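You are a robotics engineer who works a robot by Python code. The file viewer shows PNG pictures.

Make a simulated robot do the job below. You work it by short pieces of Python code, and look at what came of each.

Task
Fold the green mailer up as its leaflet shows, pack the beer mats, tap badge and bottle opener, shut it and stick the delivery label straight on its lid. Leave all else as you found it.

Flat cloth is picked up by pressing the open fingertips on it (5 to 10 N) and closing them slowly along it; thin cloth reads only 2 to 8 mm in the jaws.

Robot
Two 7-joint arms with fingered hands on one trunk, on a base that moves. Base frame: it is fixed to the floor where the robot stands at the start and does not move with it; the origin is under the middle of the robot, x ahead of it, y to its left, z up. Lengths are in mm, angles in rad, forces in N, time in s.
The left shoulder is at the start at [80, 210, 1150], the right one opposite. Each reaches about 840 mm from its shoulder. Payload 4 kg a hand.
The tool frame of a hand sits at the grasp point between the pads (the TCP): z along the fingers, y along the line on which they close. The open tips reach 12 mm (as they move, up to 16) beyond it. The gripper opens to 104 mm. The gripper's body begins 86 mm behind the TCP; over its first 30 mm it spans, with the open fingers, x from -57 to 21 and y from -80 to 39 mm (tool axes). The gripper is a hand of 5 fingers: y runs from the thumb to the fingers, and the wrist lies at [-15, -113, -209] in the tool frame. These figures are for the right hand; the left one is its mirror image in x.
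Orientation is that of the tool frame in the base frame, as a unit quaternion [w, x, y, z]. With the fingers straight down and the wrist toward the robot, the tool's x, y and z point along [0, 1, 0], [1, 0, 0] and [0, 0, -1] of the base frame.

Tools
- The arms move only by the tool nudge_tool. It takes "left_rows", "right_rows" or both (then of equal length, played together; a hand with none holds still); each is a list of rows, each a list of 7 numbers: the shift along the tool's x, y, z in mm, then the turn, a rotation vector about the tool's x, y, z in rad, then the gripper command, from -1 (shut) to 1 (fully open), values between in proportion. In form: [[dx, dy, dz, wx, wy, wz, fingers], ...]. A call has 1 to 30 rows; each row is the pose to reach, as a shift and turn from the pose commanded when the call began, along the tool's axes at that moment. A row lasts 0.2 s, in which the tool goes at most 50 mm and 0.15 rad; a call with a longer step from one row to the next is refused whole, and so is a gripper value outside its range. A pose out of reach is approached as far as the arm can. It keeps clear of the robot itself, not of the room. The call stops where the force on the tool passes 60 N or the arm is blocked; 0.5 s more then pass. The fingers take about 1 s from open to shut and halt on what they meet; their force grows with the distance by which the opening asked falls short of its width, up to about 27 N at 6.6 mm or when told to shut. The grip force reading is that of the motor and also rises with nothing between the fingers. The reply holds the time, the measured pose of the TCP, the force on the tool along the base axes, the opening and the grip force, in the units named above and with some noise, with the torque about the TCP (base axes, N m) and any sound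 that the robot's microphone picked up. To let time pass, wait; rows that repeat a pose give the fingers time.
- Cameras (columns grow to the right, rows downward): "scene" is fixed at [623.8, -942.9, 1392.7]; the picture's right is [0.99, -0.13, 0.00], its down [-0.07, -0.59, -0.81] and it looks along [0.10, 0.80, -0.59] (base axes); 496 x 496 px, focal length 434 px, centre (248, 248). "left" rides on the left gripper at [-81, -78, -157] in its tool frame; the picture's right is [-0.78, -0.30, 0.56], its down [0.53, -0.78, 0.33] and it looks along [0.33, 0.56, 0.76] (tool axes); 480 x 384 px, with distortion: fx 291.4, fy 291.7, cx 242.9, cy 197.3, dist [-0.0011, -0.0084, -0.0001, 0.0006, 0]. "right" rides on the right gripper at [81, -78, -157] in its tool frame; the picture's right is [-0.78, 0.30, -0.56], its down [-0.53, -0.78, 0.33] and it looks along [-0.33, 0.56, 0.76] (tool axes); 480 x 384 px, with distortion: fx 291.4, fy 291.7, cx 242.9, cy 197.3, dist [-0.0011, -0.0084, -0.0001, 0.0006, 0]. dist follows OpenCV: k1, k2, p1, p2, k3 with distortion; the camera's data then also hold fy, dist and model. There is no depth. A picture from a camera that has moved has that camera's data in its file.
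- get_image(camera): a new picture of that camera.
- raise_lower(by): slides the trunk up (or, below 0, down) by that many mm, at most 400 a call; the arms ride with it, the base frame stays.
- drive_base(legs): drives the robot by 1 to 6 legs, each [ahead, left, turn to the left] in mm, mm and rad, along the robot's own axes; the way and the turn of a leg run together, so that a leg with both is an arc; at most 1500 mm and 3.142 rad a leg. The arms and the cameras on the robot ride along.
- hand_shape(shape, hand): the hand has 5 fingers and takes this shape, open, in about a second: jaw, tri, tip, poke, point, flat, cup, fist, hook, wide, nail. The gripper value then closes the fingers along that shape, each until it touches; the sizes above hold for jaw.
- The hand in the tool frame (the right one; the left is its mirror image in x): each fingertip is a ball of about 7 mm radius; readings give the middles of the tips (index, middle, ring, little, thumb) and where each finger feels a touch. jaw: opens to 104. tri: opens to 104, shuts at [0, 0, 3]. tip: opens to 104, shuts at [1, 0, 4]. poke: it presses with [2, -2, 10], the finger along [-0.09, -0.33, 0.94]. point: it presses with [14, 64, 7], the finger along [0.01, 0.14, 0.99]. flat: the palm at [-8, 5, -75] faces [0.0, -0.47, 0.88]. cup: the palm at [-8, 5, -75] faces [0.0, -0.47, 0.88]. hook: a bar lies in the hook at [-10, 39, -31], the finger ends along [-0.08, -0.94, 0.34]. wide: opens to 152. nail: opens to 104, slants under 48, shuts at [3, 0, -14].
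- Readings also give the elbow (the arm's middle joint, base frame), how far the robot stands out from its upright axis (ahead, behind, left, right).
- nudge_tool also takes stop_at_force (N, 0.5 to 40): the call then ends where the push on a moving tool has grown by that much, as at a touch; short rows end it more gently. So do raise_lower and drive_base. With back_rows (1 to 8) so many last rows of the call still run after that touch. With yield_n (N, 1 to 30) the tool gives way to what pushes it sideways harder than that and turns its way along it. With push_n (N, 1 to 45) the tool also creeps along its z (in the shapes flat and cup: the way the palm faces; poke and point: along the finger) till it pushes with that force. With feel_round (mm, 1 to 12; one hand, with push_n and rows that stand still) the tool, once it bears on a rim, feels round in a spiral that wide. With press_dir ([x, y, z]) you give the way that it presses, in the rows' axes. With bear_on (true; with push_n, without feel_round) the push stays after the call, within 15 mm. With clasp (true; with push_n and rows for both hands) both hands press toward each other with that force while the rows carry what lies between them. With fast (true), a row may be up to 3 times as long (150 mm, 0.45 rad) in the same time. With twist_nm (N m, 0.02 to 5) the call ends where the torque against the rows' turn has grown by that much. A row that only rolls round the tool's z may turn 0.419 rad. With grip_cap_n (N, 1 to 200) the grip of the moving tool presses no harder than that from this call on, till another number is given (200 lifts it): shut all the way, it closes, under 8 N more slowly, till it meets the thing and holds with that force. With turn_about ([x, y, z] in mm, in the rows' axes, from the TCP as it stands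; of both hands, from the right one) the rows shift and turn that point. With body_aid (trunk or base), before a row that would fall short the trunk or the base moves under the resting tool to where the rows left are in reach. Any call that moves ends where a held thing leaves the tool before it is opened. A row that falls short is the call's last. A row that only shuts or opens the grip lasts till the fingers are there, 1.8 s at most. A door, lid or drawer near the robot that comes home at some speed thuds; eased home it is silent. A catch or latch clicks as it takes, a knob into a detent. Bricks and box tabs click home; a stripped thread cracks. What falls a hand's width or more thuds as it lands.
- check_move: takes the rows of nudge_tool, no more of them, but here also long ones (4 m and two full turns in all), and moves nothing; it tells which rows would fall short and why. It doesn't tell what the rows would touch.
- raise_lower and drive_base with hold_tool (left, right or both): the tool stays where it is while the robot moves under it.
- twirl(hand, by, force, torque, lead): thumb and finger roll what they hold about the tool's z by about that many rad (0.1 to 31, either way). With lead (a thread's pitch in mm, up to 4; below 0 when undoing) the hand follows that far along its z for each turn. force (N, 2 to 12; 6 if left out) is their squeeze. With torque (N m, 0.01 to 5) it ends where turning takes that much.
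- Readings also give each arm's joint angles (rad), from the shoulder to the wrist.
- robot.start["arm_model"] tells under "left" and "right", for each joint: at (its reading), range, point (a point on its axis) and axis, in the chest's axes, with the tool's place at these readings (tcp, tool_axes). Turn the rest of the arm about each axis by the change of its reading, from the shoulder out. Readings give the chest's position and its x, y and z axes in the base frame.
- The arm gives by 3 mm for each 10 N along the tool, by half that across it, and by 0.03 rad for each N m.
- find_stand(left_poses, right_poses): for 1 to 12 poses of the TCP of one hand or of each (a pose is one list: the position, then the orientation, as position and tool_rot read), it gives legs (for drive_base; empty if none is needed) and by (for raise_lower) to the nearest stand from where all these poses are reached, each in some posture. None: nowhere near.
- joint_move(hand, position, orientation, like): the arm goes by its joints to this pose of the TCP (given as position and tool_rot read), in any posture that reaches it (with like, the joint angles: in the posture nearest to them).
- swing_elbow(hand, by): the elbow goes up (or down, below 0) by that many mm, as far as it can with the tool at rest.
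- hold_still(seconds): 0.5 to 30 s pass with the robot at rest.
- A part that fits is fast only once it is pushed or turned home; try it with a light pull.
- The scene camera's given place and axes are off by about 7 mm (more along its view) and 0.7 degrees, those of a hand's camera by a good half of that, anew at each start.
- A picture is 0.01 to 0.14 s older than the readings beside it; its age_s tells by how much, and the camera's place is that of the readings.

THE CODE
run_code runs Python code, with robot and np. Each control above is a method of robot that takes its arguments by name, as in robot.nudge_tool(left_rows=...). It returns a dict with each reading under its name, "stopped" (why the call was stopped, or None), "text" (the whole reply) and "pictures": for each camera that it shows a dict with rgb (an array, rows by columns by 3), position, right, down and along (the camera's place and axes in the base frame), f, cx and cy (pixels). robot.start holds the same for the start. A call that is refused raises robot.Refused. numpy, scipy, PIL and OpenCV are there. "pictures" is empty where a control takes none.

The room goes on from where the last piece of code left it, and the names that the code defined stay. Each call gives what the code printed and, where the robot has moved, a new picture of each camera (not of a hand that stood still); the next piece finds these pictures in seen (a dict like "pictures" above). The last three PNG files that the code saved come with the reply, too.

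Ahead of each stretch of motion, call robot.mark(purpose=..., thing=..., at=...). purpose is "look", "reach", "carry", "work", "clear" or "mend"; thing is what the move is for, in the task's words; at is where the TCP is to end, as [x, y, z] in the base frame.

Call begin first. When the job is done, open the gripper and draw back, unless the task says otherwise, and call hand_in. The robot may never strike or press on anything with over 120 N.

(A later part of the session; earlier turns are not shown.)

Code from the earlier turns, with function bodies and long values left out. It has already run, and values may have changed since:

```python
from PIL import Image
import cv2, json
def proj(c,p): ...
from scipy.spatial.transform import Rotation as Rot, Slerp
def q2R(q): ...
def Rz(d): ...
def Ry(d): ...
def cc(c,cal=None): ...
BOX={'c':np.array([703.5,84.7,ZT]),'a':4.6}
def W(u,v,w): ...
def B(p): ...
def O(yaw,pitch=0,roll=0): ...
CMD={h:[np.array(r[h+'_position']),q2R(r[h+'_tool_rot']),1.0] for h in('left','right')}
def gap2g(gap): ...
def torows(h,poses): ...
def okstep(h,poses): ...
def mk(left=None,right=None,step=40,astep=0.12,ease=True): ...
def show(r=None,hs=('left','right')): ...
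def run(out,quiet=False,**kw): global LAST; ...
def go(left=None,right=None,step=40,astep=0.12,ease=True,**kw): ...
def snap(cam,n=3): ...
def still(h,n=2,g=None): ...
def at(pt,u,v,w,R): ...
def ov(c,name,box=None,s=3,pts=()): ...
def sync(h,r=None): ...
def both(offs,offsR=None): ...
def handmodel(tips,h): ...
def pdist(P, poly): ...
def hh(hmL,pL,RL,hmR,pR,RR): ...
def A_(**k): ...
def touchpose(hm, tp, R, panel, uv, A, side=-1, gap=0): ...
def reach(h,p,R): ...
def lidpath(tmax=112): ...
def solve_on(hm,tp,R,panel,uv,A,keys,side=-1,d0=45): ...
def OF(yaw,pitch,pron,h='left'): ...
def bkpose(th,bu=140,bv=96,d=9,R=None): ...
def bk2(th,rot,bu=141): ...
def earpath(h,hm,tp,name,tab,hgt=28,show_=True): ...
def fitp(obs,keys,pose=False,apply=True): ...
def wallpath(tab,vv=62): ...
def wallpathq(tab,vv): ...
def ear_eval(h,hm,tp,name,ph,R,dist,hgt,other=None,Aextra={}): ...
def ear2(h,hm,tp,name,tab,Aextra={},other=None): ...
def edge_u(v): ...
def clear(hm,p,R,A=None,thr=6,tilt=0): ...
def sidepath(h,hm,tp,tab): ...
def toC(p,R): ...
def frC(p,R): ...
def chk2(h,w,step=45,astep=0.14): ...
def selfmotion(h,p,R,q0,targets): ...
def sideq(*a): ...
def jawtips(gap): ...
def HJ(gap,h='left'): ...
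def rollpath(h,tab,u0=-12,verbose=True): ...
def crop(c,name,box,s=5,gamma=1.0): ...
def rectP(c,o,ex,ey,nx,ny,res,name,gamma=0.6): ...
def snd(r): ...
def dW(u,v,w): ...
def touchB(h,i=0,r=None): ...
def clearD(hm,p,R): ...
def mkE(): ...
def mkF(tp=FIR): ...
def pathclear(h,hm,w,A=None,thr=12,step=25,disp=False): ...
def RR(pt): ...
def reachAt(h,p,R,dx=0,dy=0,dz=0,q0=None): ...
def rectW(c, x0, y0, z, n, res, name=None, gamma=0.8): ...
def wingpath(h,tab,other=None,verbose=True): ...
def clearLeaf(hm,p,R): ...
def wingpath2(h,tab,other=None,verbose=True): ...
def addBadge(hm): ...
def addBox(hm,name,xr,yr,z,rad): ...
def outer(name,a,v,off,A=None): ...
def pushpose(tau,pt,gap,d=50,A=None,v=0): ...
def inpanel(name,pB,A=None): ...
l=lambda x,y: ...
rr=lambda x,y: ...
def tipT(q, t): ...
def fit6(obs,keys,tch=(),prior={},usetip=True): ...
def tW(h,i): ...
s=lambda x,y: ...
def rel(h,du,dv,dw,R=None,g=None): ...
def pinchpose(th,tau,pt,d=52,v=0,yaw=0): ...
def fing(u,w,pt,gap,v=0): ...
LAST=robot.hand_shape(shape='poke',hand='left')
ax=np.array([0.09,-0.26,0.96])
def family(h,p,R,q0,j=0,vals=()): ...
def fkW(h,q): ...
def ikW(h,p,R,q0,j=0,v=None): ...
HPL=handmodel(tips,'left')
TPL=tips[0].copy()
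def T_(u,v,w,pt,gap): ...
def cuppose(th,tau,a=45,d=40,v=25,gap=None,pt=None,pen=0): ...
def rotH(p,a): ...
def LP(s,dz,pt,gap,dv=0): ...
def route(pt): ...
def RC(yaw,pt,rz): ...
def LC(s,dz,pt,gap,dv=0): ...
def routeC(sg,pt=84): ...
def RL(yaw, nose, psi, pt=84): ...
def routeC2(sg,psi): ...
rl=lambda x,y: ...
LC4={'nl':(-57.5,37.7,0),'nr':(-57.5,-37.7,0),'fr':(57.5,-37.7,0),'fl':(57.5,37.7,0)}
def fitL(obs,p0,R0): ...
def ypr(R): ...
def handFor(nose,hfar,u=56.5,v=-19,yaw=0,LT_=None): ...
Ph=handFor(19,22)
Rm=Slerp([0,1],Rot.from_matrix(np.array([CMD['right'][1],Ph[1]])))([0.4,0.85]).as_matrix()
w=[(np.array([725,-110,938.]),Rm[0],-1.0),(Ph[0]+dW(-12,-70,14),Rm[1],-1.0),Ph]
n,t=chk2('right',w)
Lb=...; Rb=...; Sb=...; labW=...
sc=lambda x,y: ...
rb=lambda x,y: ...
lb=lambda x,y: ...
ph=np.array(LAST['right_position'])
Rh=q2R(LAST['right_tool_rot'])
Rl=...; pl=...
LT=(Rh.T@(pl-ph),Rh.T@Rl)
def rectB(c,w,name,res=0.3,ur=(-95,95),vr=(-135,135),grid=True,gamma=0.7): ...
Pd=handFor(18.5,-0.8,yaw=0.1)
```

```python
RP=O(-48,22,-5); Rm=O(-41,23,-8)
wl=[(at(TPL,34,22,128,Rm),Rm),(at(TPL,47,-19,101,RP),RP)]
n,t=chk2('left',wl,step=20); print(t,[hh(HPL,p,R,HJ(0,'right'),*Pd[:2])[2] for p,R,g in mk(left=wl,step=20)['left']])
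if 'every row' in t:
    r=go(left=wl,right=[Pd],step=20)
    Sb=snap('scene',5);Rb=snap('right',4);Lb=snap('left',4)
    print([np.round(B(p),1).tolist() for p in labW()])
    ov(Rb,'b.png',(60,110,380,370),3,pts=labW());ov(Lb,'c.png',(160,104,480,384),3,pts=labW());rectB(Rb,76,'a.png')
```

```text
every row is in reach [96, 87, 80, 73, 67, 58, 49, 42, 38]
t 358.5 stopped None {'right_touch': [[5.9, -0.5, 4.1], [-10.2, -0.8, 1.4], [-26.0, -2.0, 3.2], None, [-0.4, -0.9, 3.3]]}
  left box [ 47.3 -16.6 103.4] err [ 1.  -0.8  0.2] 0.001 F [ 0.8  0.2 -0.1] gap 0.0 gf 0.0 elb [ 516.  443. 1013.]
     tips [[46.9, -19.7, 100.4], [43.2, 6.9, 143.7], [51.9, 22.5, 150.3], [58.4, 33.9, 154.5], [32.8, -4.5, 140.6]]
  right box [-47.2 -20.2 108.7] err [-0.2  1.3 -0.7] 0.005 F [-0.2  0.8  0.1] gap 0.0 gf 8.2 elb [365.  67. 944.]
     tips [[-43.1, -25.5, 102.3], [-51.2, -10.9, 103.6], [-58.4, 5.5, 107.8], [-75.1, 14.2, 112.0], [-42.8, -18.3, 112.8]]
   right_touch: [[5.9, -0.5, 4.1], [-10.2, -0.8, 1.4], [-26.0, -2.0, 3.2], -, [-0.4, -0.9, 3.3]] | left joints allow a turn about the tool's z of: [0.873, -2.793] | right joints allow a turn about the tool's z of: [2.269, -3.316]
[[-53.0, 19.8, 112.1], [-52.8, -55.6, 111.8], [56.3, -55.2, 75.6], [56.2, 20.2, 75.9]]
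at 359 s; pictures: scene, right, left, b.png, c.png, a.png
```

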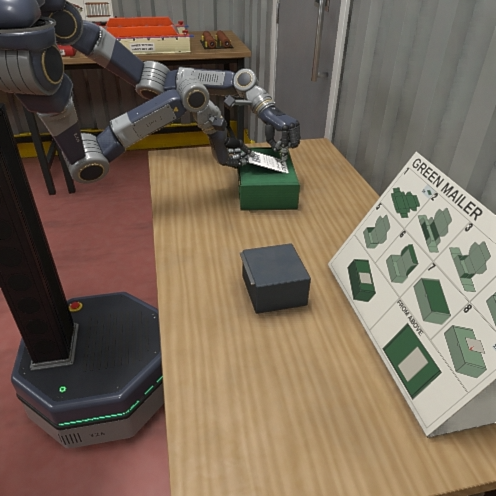

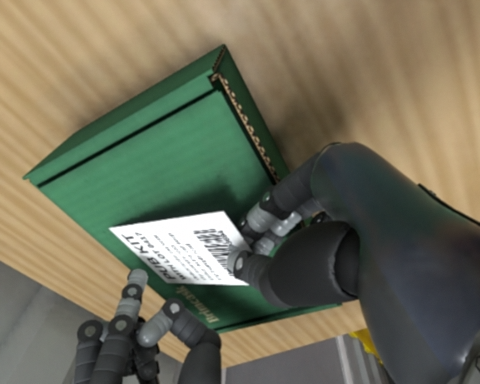

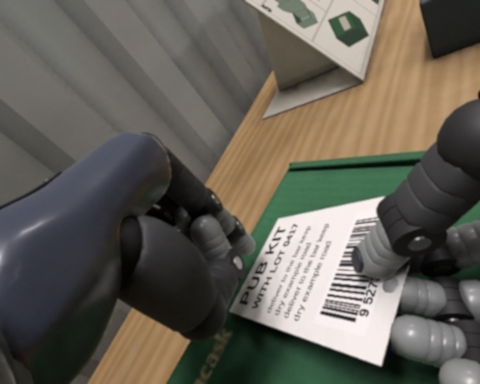

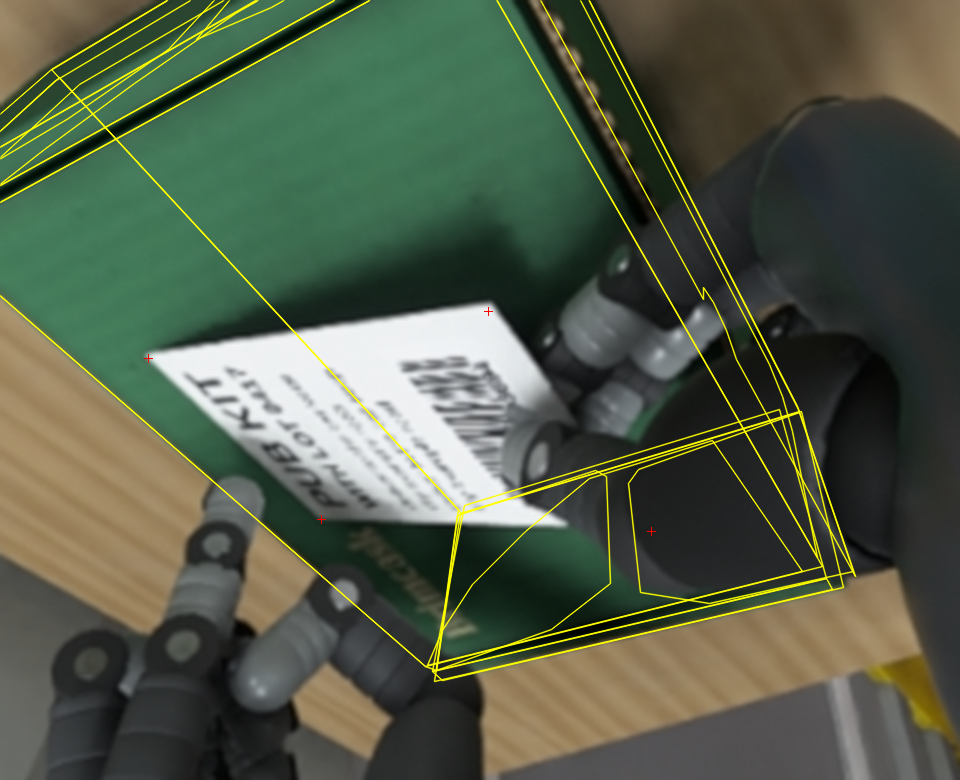

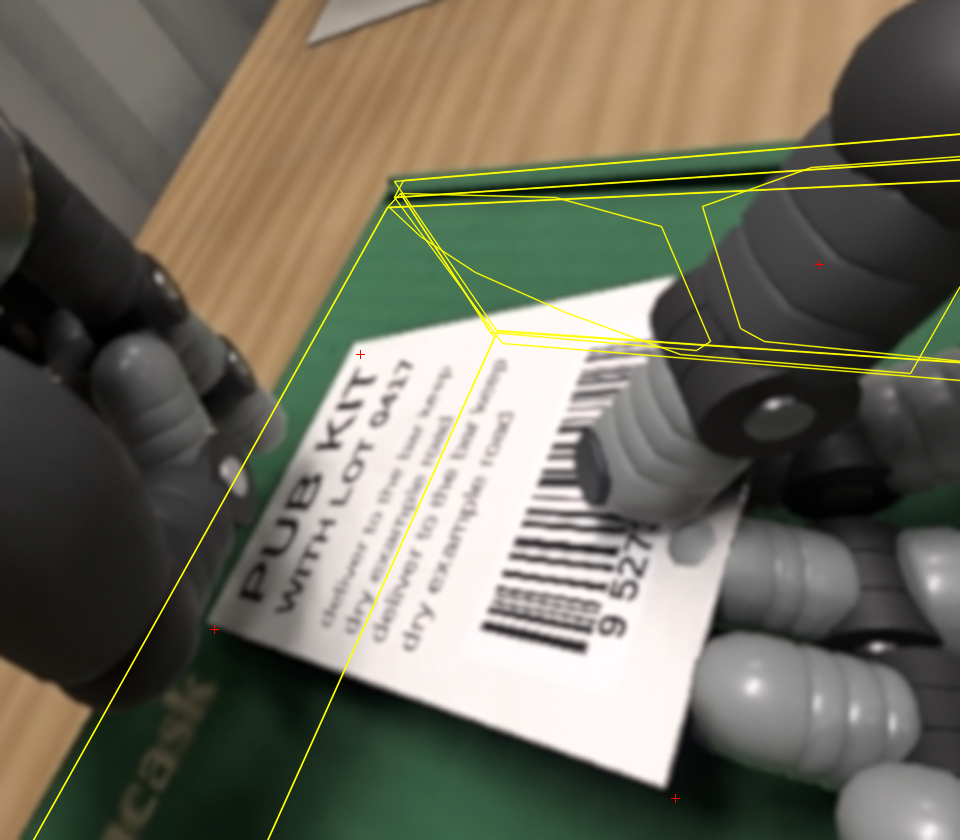

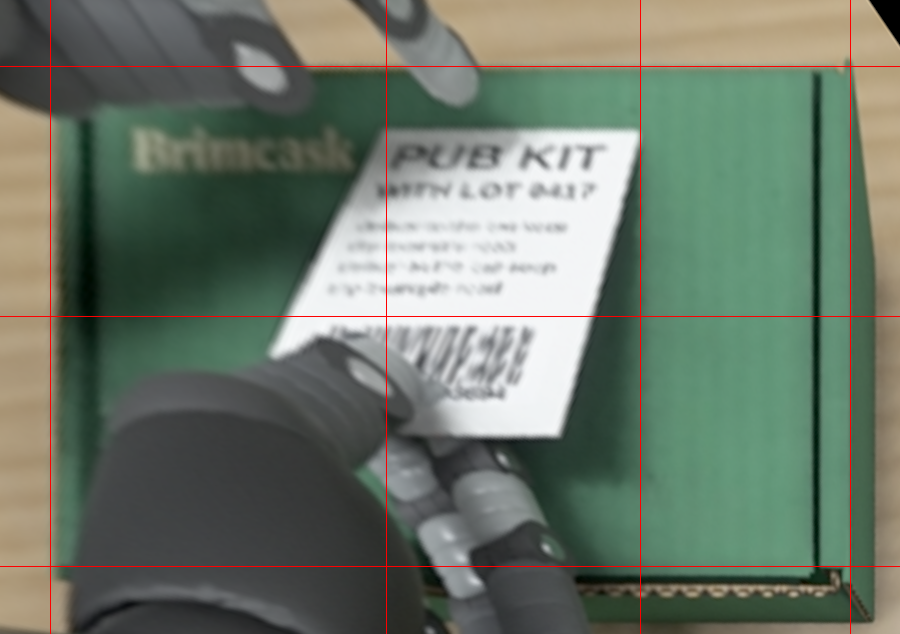

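```python
robot.mark(purpose='work',thing='pin the delivery label on the lid',at=at(TPL,47,-18.5,84,RP).tolist())
r=go(left=[(at(TPL,47,-18,89,RP),RP)],step=6,quiet=True); show(r,('left',))
r=run(still('left',4),push_n=3,press_dir=(RP.T@[0,0,-1]).tolist(),bear_on=True,quiet=True); show(r); print(touchB('left',0))
Rb=snap('right',3);Lb=snap('left',3)
rectB(Rb,76,'a.png');crop(Lb,'c.png',(160,104,480,384),3)
```

```text
t 359.5 stopped None {'right_touch': [[6.5, -0.8, 3.5], [-10.2, -0.5, 1.7], [-26.7, -2.1, 2.7], None, [0.5, -1.0, 3.1]]}
  left box [ 46.9 -16.4  90.5] err [ 0.5 -1.5 -0.7] 0.001 F [-0.1  0.5  0.6] gap 0.0 gf 0.1 elb [ 513.  438. 1008.]
     tips [[46.5, -19.4, 87.5], [42.8, 7.2, 130.8], [51.5, 22.7, 137.4], [58.0, 34.2, 141.6], [32.4, -4.2, 127.7]]
   right_touch: [[6.5, -0.8, 3.5], [-10.2, -0.5, 1.7], [-26.7, -2.1, 2.7], -, [0.5, -1.0, 3.1]] | left joints allow a turn about the tool's z of: [0.873, -2.793]
t 360.5 stopped None {'left_touch': [[-3.2, -2.7, 8.3], None, None, None, None], 'right_touch': [[6.1, 0.4, 3.7], [-9.6, -0.7, 2.0], [-25.6, -2.2, 2.4], None, [0.3, -0.3, 3.8]]}
  left box [ 45.8 -16.2  86.4] err [-0.   0.1  0.8] 0.0 F [ 0.4 -0.1  2.8] gap 0.0 gf 0.2 elb [ 511.  436. 1006.]
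     tips [[45.5, -19.3, 83.4], [41.8, 7.3, 126.7], [50.5, 22.9, 133.3], [57.1, 34.3, 137.5], [31.4, -4.1, 123.6]]
  right box [-47.3 -20.3 108.8] err [-0.3  1.2 -0.6] 0.005 F [0.7 0.1 0.5] gap 0.0 gf 8.1 elb [365.  67. 944.]
     tips [[-43.2, -25.6, 102.4], [-51.3, -11.0, 103.7], [-58.5, 5.4, 107.9], [-75.2, 14.1, 112.1], [-42.9, -18.4, 112.9]]
   left_mean force: [0.13, 0.05, 0.53] | left_still pressing with: 3 | left_touch: [[-3.2, -2.7, 8.3], -, -, -, -] | right_mean force: [0.03, -0.02, 0.08] | right_touch: [[6.1, 0.4, 3.7], [-9.6, -0.7, 2.0], [-25.6, -2.2, 2.4], -, [0.3, -0.3, 3.8]] | left joints allow a turn about the tool's z of: [0.873, -2.793]
[ 43.3 -19.2  78. ]
at 361 s; pictures: scene, left, a.png, c.png
```

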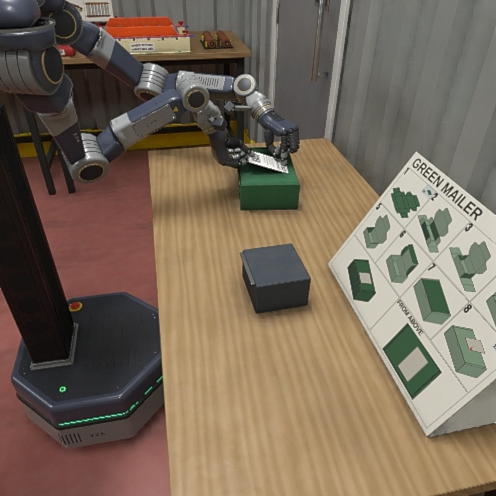

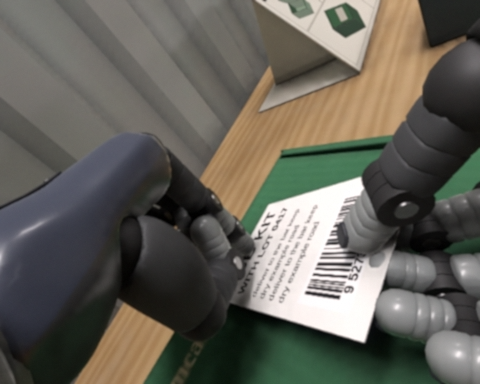

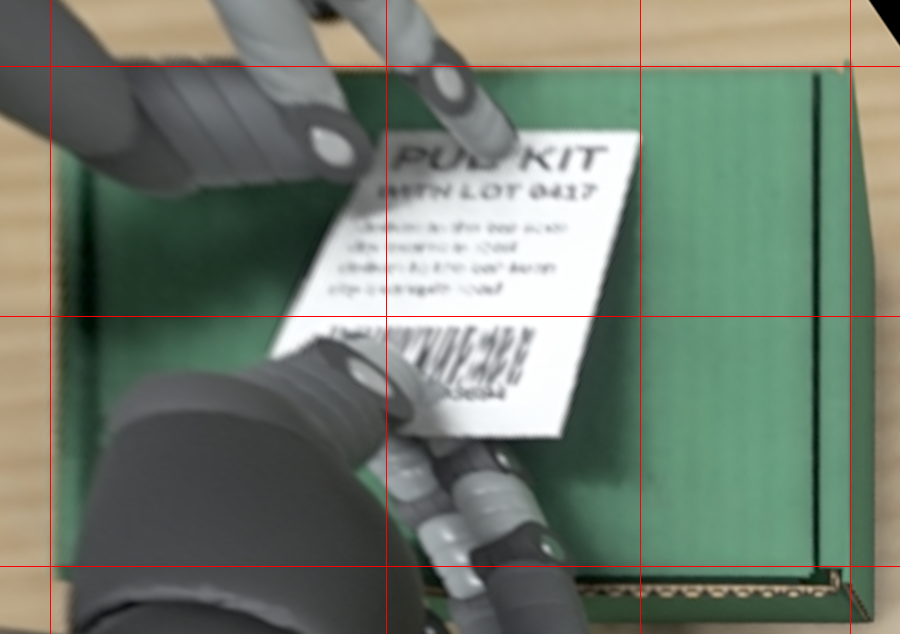

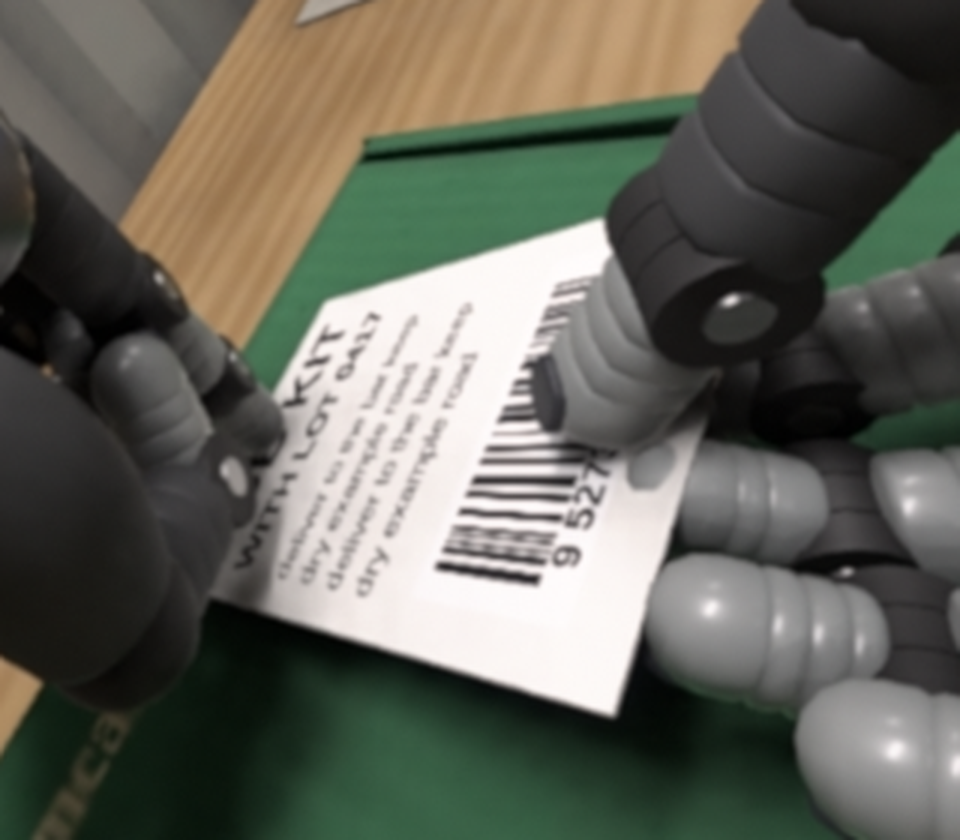

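```python
w=[rel('right',0,0,3,g=gap2g(12)),rel('right',-8,0,4,g=gap2g(13)),rel('right',-32,-3,5,g=gap2g(14)),rel('right',-70,-35,25,g=gap2g(20))]
n,t=chk2('right',w); print(t,pathclear('right',HJ(14,'right'),w,thr=20,step=8))
if 'every row' in t:
    robot.mark(purpose='clear',thing='delivery label',at=w[-1][0].tolist())
    o={'right':[rel('right',0,0,2,g=gap2g(12)),rel('right',0,0,3,g=gap2g(12))]+[rel('right',du,dv,dw,g=gap2g(g)) for du,dv,dw,g in[(-4,0,4,12),(-10,0,4,12),(-18,-1,4,12),(-28,-2,5,12),(-42,-8,8,12),(-58,-20,16,12),(-70,-35,25,12)]]}
    r=run(o); print(touchB('left',0))
    Sb=snap('scene',4);Rb=snap('right',3);Lb=snap('left',3)
    rectB(Rb,76,'b.png');rectB(Lb,76,'c.png');rectB(Sb,76,'a.png')
```

```text
every row is in reach (13, {'F': ('middleM', 3.2, 0), 'lid': ('middleM', 2.8, 0), 'tuck': ('middleM', 4.1, 0)})
t 362.8 stopped None {'left_touch': [[-1.6, -1.4, 8.1], None, None, None, None]}
  left box [ 45.6 -15.8  83.5] err [-0.2  0.6 -2.1] 0.0 F [-0.2  0.3  3.3] gap 0.0 gf 0.1 elb [ 511.  439. 1004.]
     tips [[43.3, -17.4, 81.6], [41.5, 7.8, 123.8], [50.3, 23.3, 130.4], [56.8, 34.8, 134.6], [30.8, -2.6, 120.3]]
  right box [-117.   -57.2  134.7] err [-0.2 -0.7  0.3] 0.005 F [0.8 0.2 0.8] gap 11.4 gf 0.0 elb [296.  96. 962.]
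     tips [[-115.0, -62.5, 118.8], [-123.3, -47.1, 122.1], [-132.5, -32.6, 123.8], [-148.9, -25.6, 125.7], [-109.4, -54.5, 146.3]]
   left_still pressing with: 3 | left_touch: [[-1.6, -1.4, 8.1], -, -, -, -] | right joints allow a turn about the tool's z of: [2.094, -5.061]
[ 45.  -18.5  75.6]
at 363 s; pictures: scene, right, left, b.png, c.png, a.png
```

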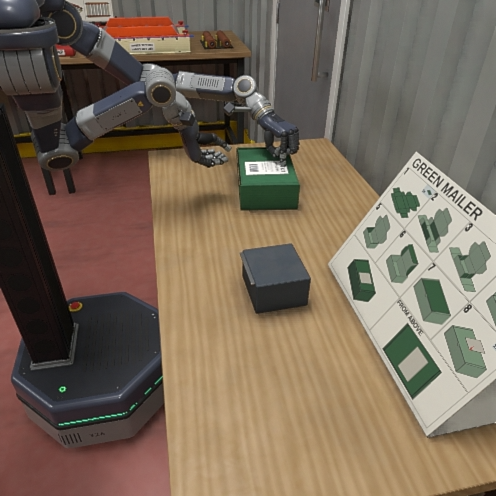

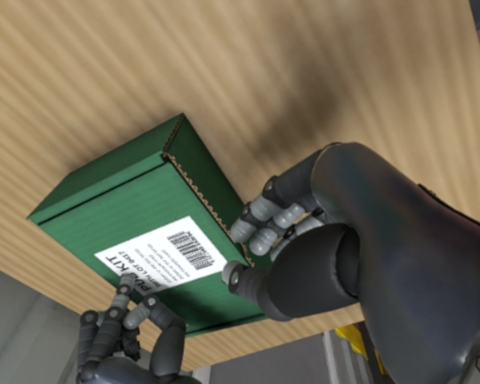

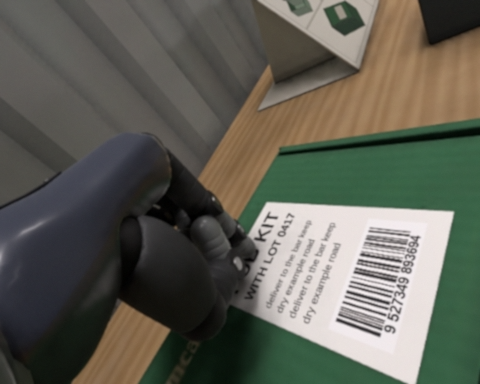

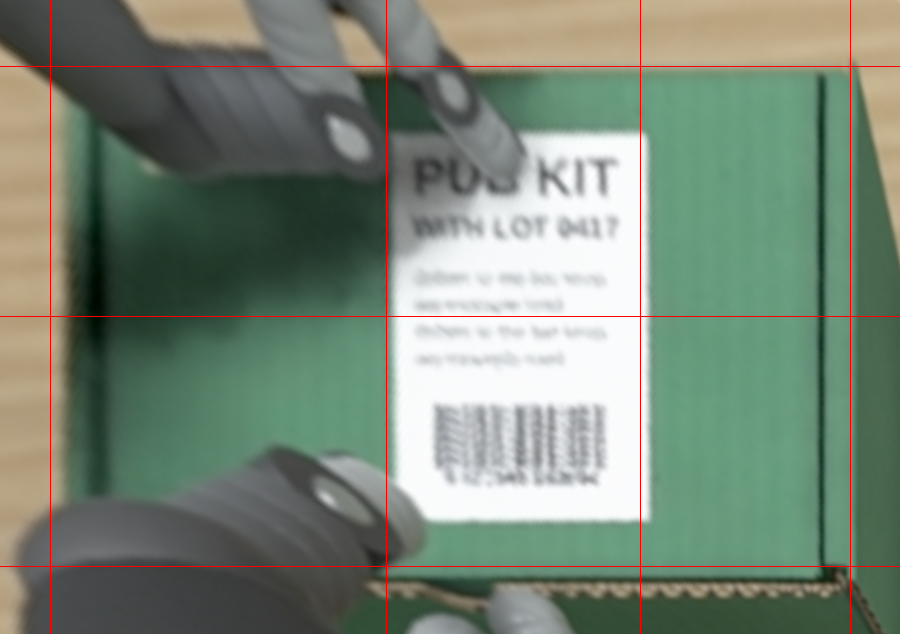

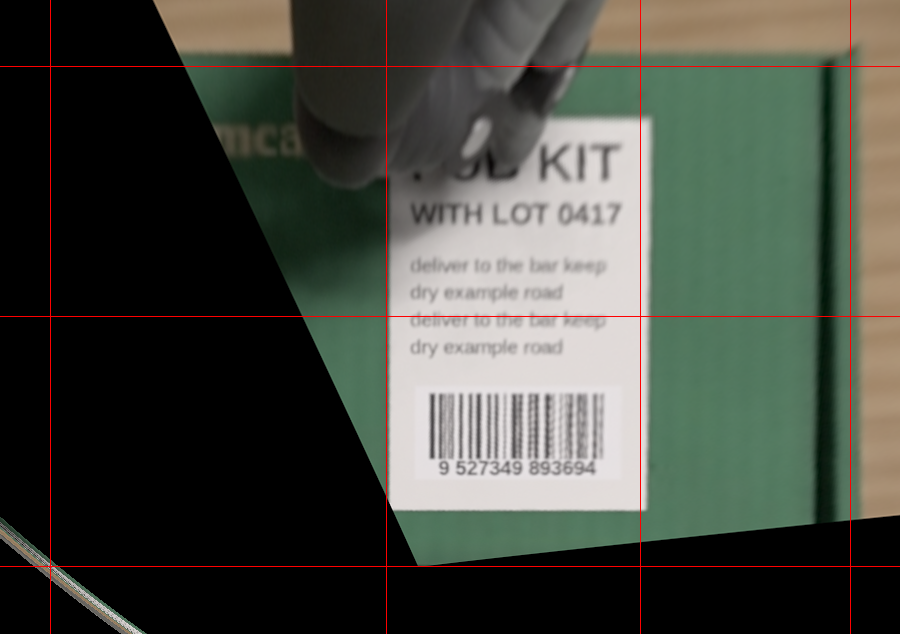

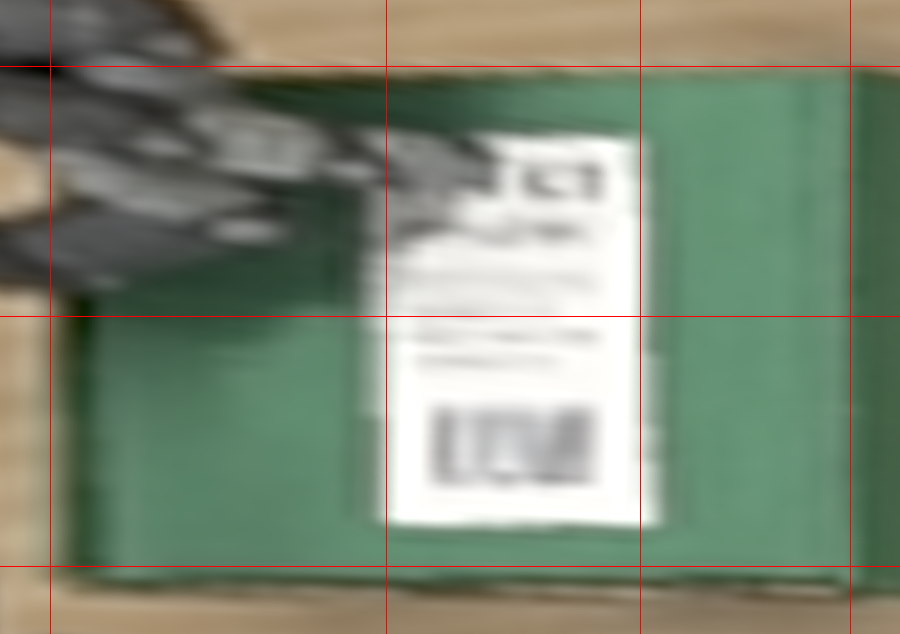

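```python
robot.mark(purpose='work',thing='press the delivery label on the lid',at=at(TPL,0,-19,80,RP).tolist())
sync('left'); PD=(RP.T@[0,0,-1]).tolist()
wr=[(np.array([650,20,965.]),RC(14,62,140),gap2g(60)),(np.array([600,-70,1000.]),RC(10,50,100),1.0)]
print(chk2('right',wr),pathclear('right',HJ(104,'right'),wr,thr=40,disp=True))
r=run(still('left',4),push_n=8,press_dir=PD,quiet=True); show(r,('left',)); print(touchB('left',0))
wl=[(at(TPL,44,-18,93,RP),RP),(at(TPL,18,-19,96,RP),RP),(at(TPL,0,-18.5,87,RP),RP)]
n,t=chk2('right',wr)
if 'every row' in t:
    r=go(left=wl,right=wr,step=30,astep=0.14)
    Lb=snap('left',3); rectB(Lb,76,'c.png')
```

```text
(11, 'right hand would fall short: row 9, 10, 11 (row 9: joint 1, 6 at its end (1 is at the shoulder); short by 6.0 mm and 0.035 rad; the last pose is in reach with the trunk m') (15, {'disp': ('ring', 183, 14)})
t 363.8 stopped None {'left_touch': [[1.5, 2.0, 9.1], None, None, None, None]}
  left box [ 45.1 -15.5  83.3] err [-0.5  0.6  2.2] 0.0 F [-2.2  1.3  7.4] gap 0.0 gf 0.1 elb [ 511.  439. 1004.]
     tips [[43.7, -17.7, 80.9], [41.0, 8.2, 123.5], [49.7, 23.8, 130.1], [56.2, 35.3, 134.3], [31.0, -4.0, 120.5]]
   left_mean force: [-1.6, 0.73, 6.51] | left_touch: [[1.5, 2.0, 9.1], -, -, -, -] | right_mean force: [0.11, -0.2, 0.14] | left joints allow a turn about the tool's z of: [0.873, -2.793]
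[ 49.2 -19.   75.5]
at 364 s; pictures: scene
```

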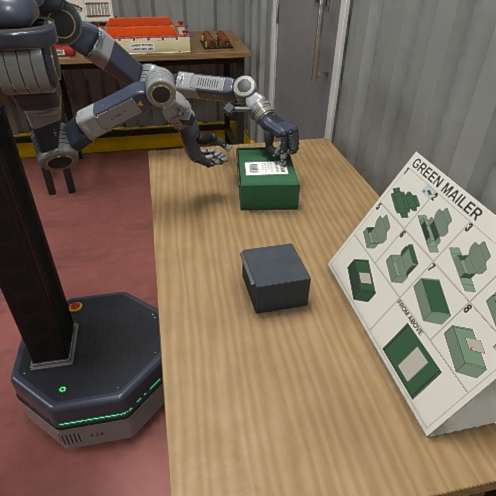

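```python
for wr in([(np.array([665,20,960.]),RC(18,66,160),gap2g(70)),(np.array([650,-60,985.]),RC(14,62,145),1.0)],[(np.array([670,0,965.]),RC(18,68,170),1.0)]):
    n,t=chk2('right',wr); print(t,pathclear('right',HJ(104,'right'),wr,thr=40,disp=True))
    if 'every row' in t: break
if 'every row' in t:
    r=go(left=wl,right=wr,step=30,astep=0.14)
    Lb=snap('left',3); rectB(Lb,76,'c.png')
```

```text
every row is in reach (10, {'disp': ('index', 157, 9)})
t 366.0 stopped None {}
  left box [  1.2 -15.   87.8] err [ 2.   0.3 -1.4] 0.003 F [-0.4 -0.3 -0.2] gap 0.0 gf 0.1 elb [474. 458. 984.]
     tips [[1.3, -17.0, 85.4], [-2.8, 8.5, 128.1], [6.0, 24.0, 134.8], [12.5, 35.5, 138.9], [-12.8, -3.7, 125.1]]
  right box [-161.1 -235.4  203. ] err [0.2 3.3 0. ] 0.005 F [-0.8 -0.3  0.1] gap 96.5 gf 0.0 elb [308.  23. 920.]
     tips [[-165.1, -275.3, 164.4], [-175.6, -265.2, 151.8], [-187.2, -254.6, 145.8], [-208.5, -247.2, 149.9], [-148.6, -196.2, 244.9]]
   left joints allow a turn about the tool's z of: [1.396, -3.316] | right joints allow a turn about the tool's z of: [2.443, -0.175]
at 366 s; pictures: scene, right, left, c.png
```

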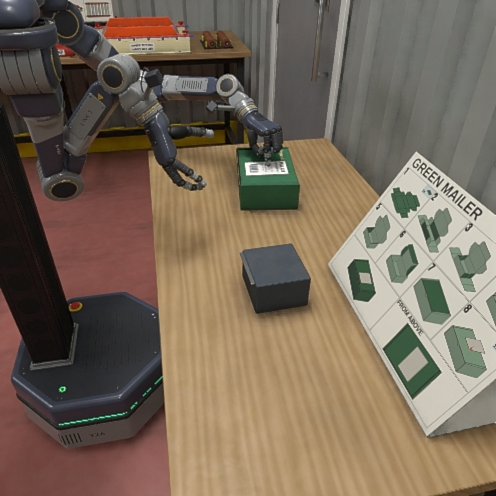

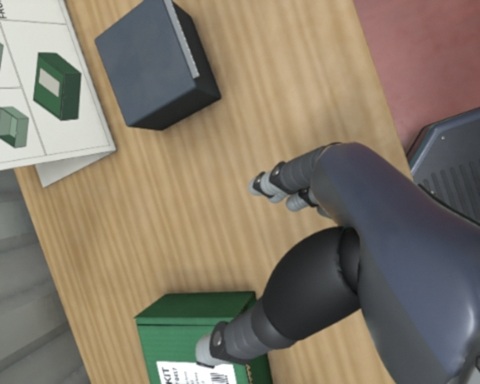

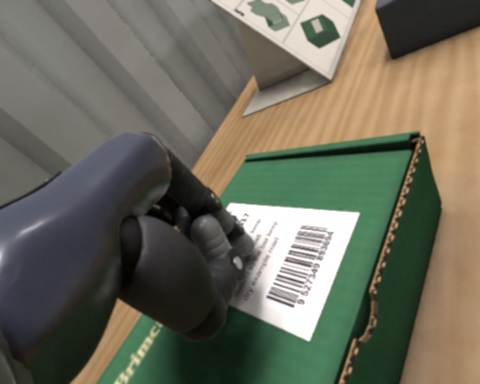

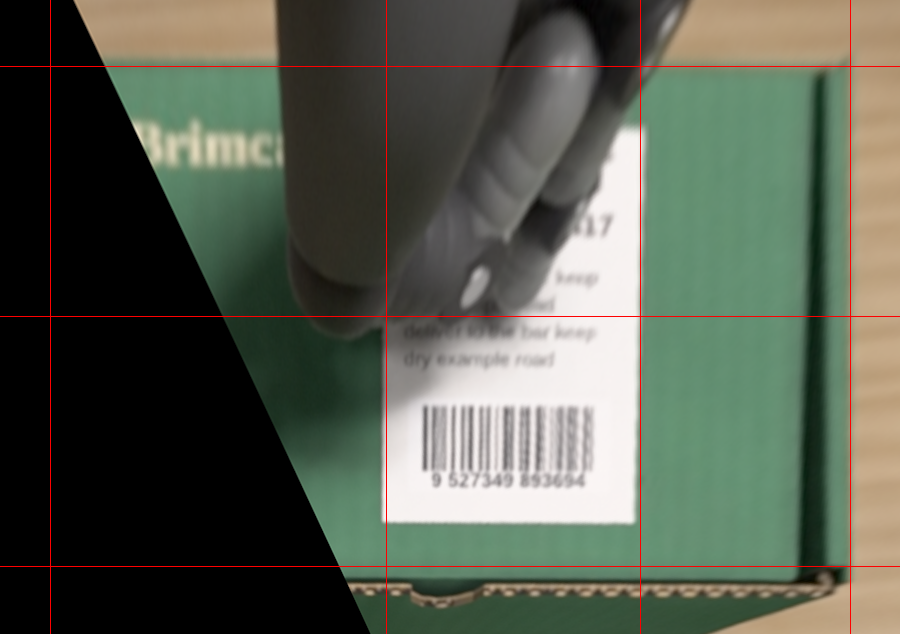

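```python
sync('left')
r=go(left=[rel('left',-1,-1.5,-6),rel('left',-1,-1.5,-13.5),rel('left',-1,-1.5,-13.5)],step=3,quiet=True); show(r,('left',)); print(touchB('left',0))
Lb=snap('left',3);Sb=snap('scene',3); crop(Lb,'c.png',(160,104,480,384),3,0.7); crop(Sb,'a.png',(210,110,330,230),8,0.7)
```

```text
t 369.9 stopped None {'left_touch': [[0.7, 1.9, 9.5], None, None, None, None]}
  left box [  0.6 -17.6  82.6] err [-0.5  0.5  3.7] 0.0 F [-1.  -0.8 13.3] gap 0.0 gf 0.1 elb [470. 458. 982.]
     tips [[-1.8, -19.9, 80.2], [-3.7, 6.3, 122.7], [4.9, 21.8, 129.3], [11.4, 33.3, 133.5], [-13.7, -6.0, 119.7]]
   left_touch: [[0.7, 1.9, 9.5], -, -, -, -] | left joints allow a turn about the tool's z of: [1.396, -3.316]
[  4.2 -21.7  74.5]
at 370 s; pictures: scene, left, c.png, a.png
```

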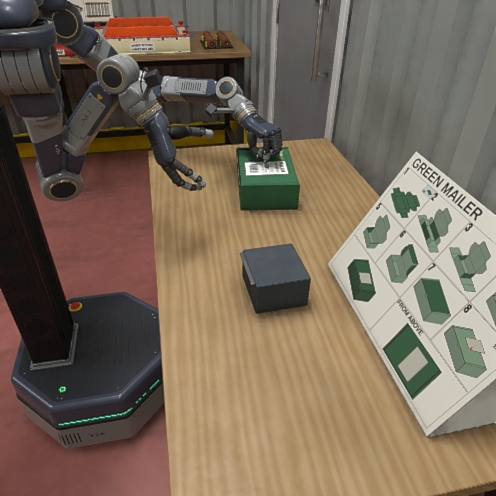

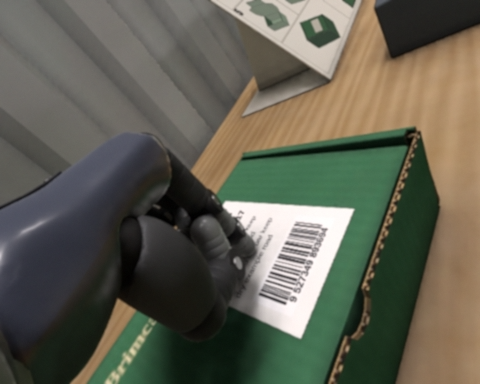

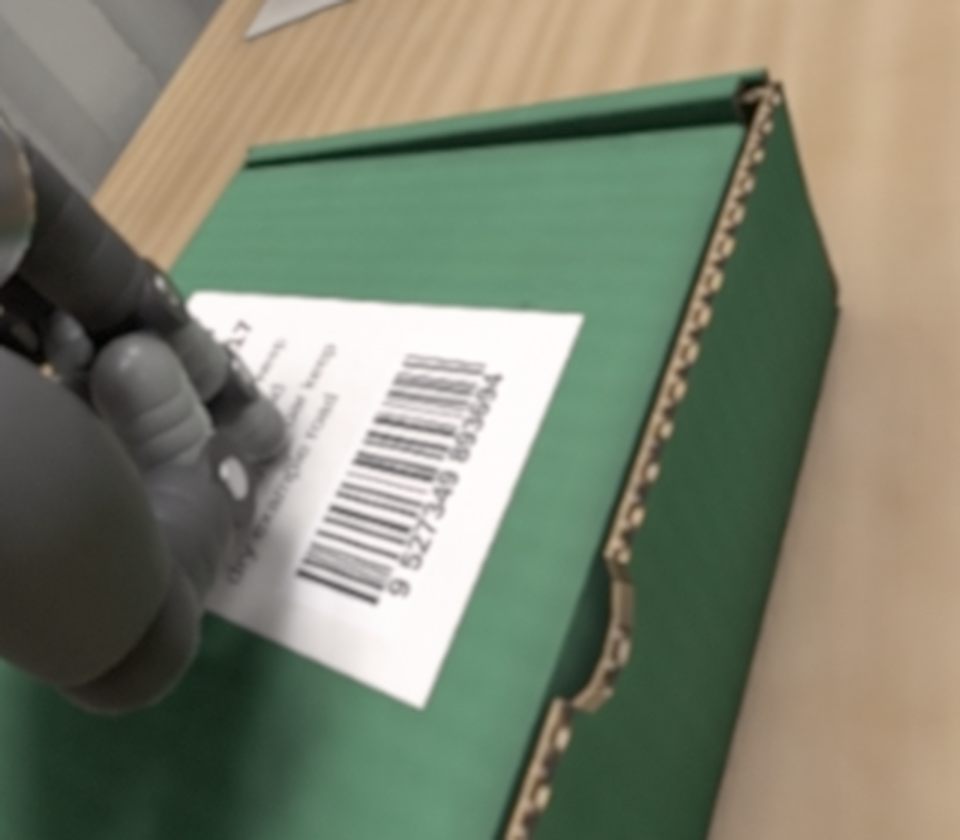

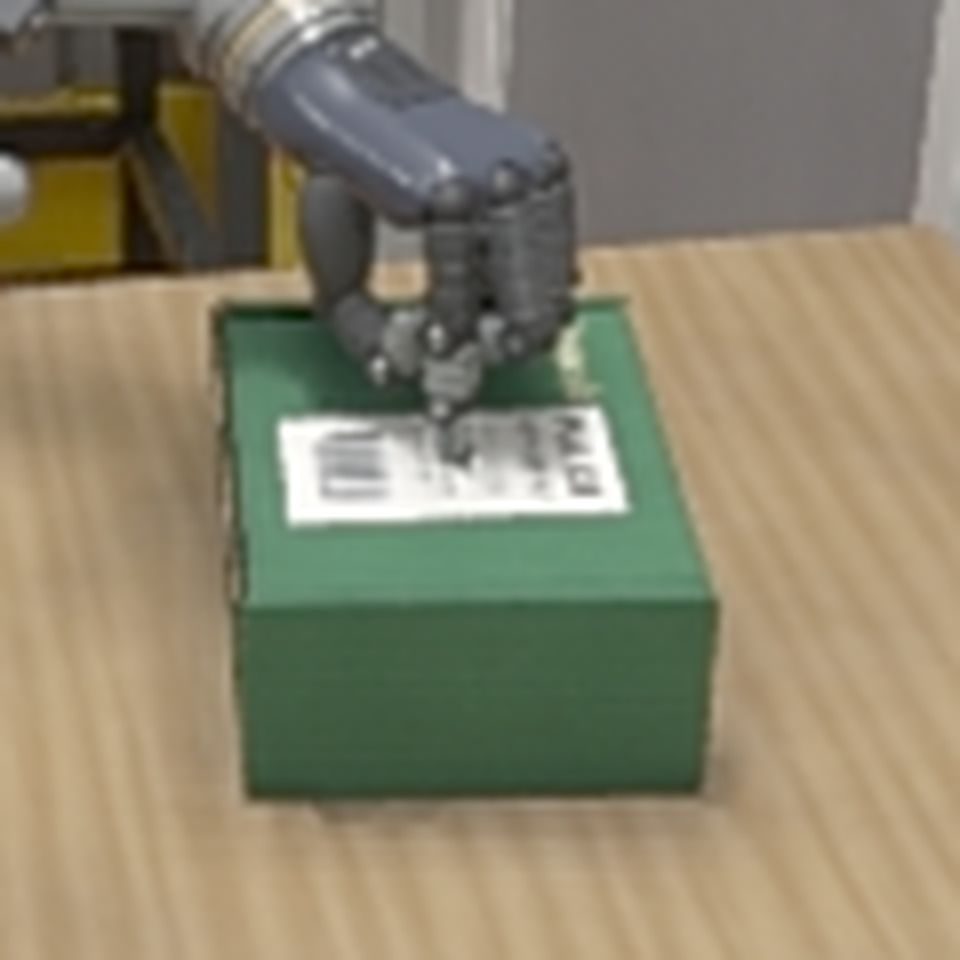

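```python
def LPt(u,v,w): return (at(TPL,u,v,w,RP),RP,1.0)
rows=[LPt(-1,-19,86)]; last=np.array([-1,-19.])
for u,v in[(42,-45),(-46,-45),(-46,7),(42,7)]:
    s=74.5+u*0.027+6.2; q=np.array([u,v]); k=2 if np.linalg.norm(q-last)>60 else 1
    for i in range(1,k+1): m=last+(q-last)*i/(k+1); rows.append(LPt(m[0],m[1],95))
    rows+=[LPt(u,v,s+9),LPt(u,v,s),LPt(u,v,s-7),LPt(u,v,s-7),LPt(u,v,s+7)]; last=q
print(len(rows),okstep('left',rows)); t=robot.check_move(left_rows=torows('left',rows))['text'].split('\n')[0]; print(t,min(hh(HPL,p,R,HJ(104,'right'),*CMD['right'][:2])[2] for p,R,g in rows))
if 'every row' in t and okstep('left',rows):
    r=run({'left':rows[:-1]},quiet=True); show(r,('left',)); print(touchB('left',0))
```

```text
27 True
every row is in reach 180
t 378.2 stopped None {'left_touch': [[0.0, 2.2, 9.7], None, None, None, None]}
  left box [37.5 10.6 83.5] err [-3.7  0.8  6.5] 0.001 F [-4.8  0.4 19.4] gap 0.0 gf 0.1 elb [ 501.  449. 1003.]
     tips [[36.0, 8.6, 80.7], [33.4, 34.3, 123.8], [42.2, 49.8, 130.4], [48.7, 61.3, 134.6], [23.5, 22.0, 120.7]]
   left_touch: [[0.0, 2.2, 9.7], -, -, -, -] | left joints allow a turn about the tool's z of: [0.873, -2.793]
[40.6  5.9 75.4]
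at 378 s; pictures: scene, left
```

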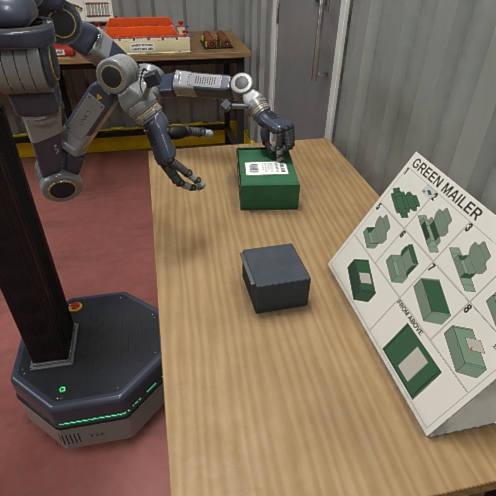

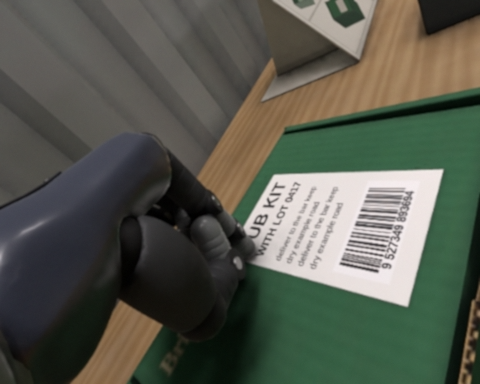

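```python
Rf=O(-35,12,-5)
wl=[LPt(38,8,105),(at(TPL,-10,70,175,O(-42,17,-5)),O(-42,17,-5)),(at(TPL,-90,140,235,Rf),Rf)]
n,t=chk2('left',wl); print(t)
if 'every row' in t:
    robot.mark(purpose='clear',thing='green mailer',at=wl[-1][0].tolist())
    r=go(left=wl,step=35,quiet=True)
    LAST=robot.hand_shape(shape='jaw',hand='left'); show()
    Sb=snap('scene',5);Lb=snap('left',4);Rb=snap('right',3)
    rectB(Lb,75,'c.png');crop(Sb,'a.png',(210,110,330,230),8,0.7);crop(Lb,'b.png',(0,0,480,384),2,0.8)
```

```text
every row is in reach
t 383.5 stopped None {}
  left box [-92.5 141.5 235.6] err [-1.4 -1.  -2. ] 0.013 F [ 0.7 -0.3 -0.1] gap 96.0 gf 0.1 elb [ 420.  567. 1048.]
     tips [[-52.5, 106.8, 243.0], [-40.9, 118.6, 241.7], [-35.0, 134.3, 240.7], [-28.9, 153.8, 255.7], [-137.3, 172.0, 222.3]]
  right box [-161.3 -235.4  201.7] err [ 0.   3.3 -1.3] 0.005 F [ 0.2 -0.9  0.6] gap 96.8 gf 0.0 elb [313.  30. 921.]
     tips [[-166.5, -276.0, 162.0], [-175.8, -265.2, 150.5], [-187.4, -254.6, 144.5], [-209.9, -248.2, 147.7], [-149.4, -196.0, 244.5]]
at 384 s; pictures: scene, left, c.png, a.png, b.png
```

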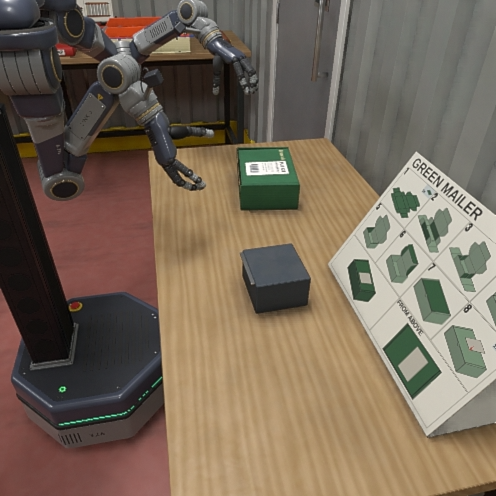

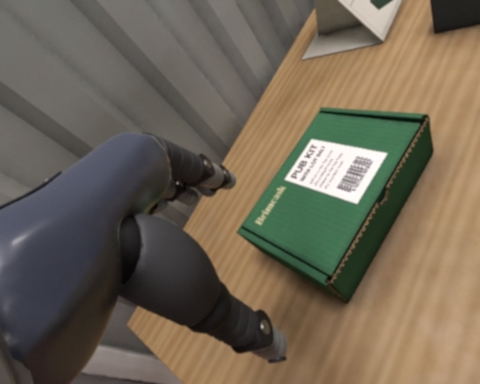

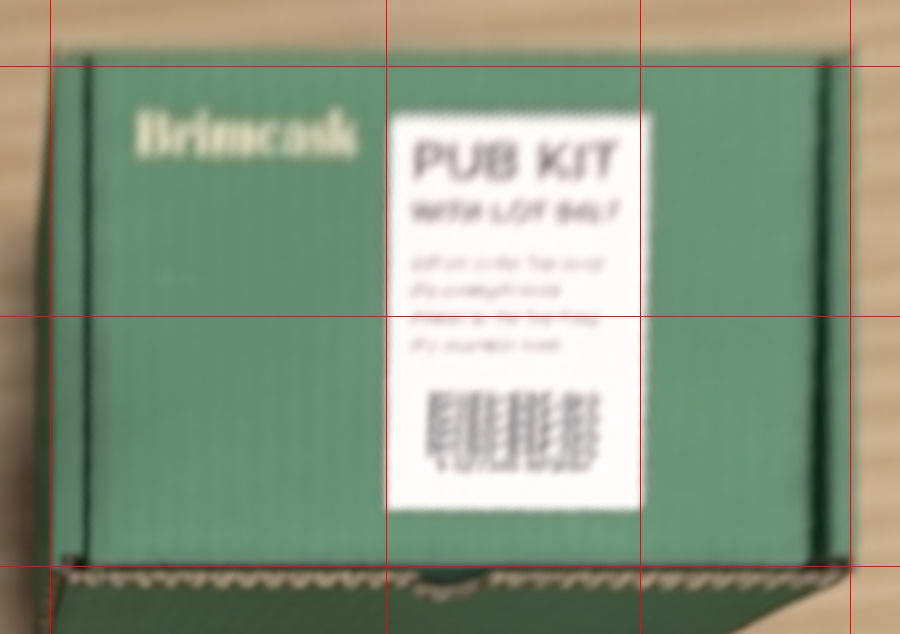

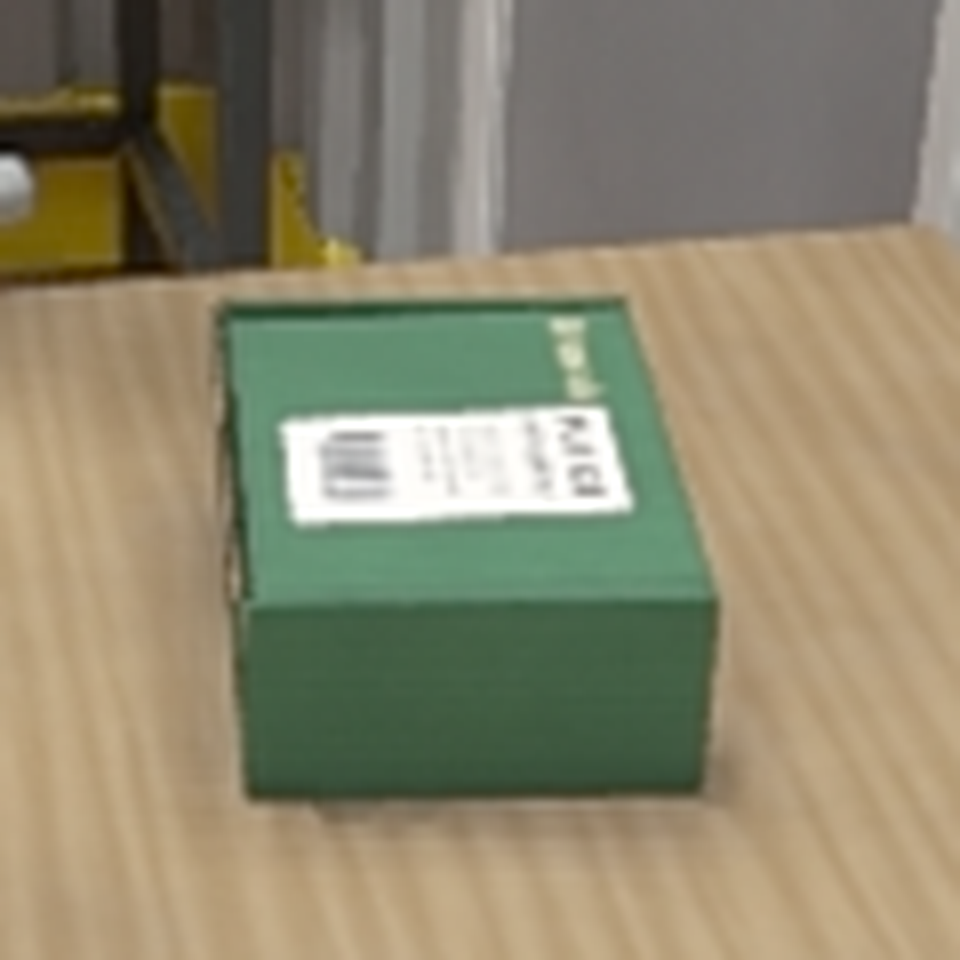

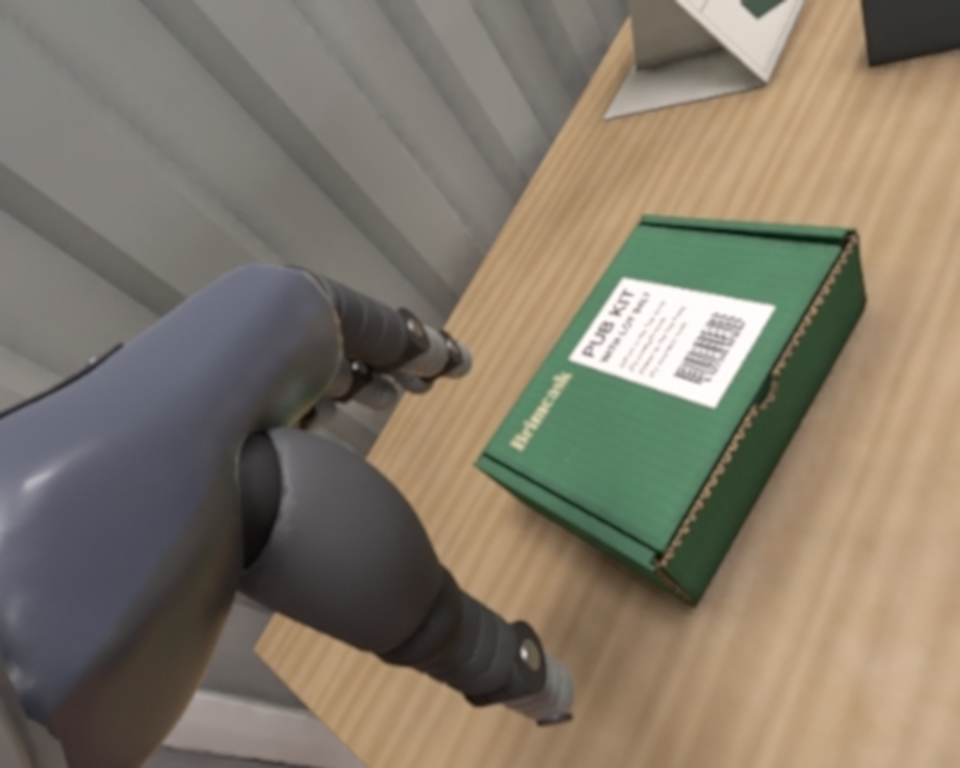

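```python
a=np.array(robot.start['pictures']['scene']['rgb']).astype(np.uint8); b=np.clip(Sb['rgb'],0,255).astype(np.uint8)
Image.fromarray(np.hstack([a,b])).resize((1488,744),Image.LANCZOS).save('a.png')
```

```text
at 384 s; pictures: a.png
```

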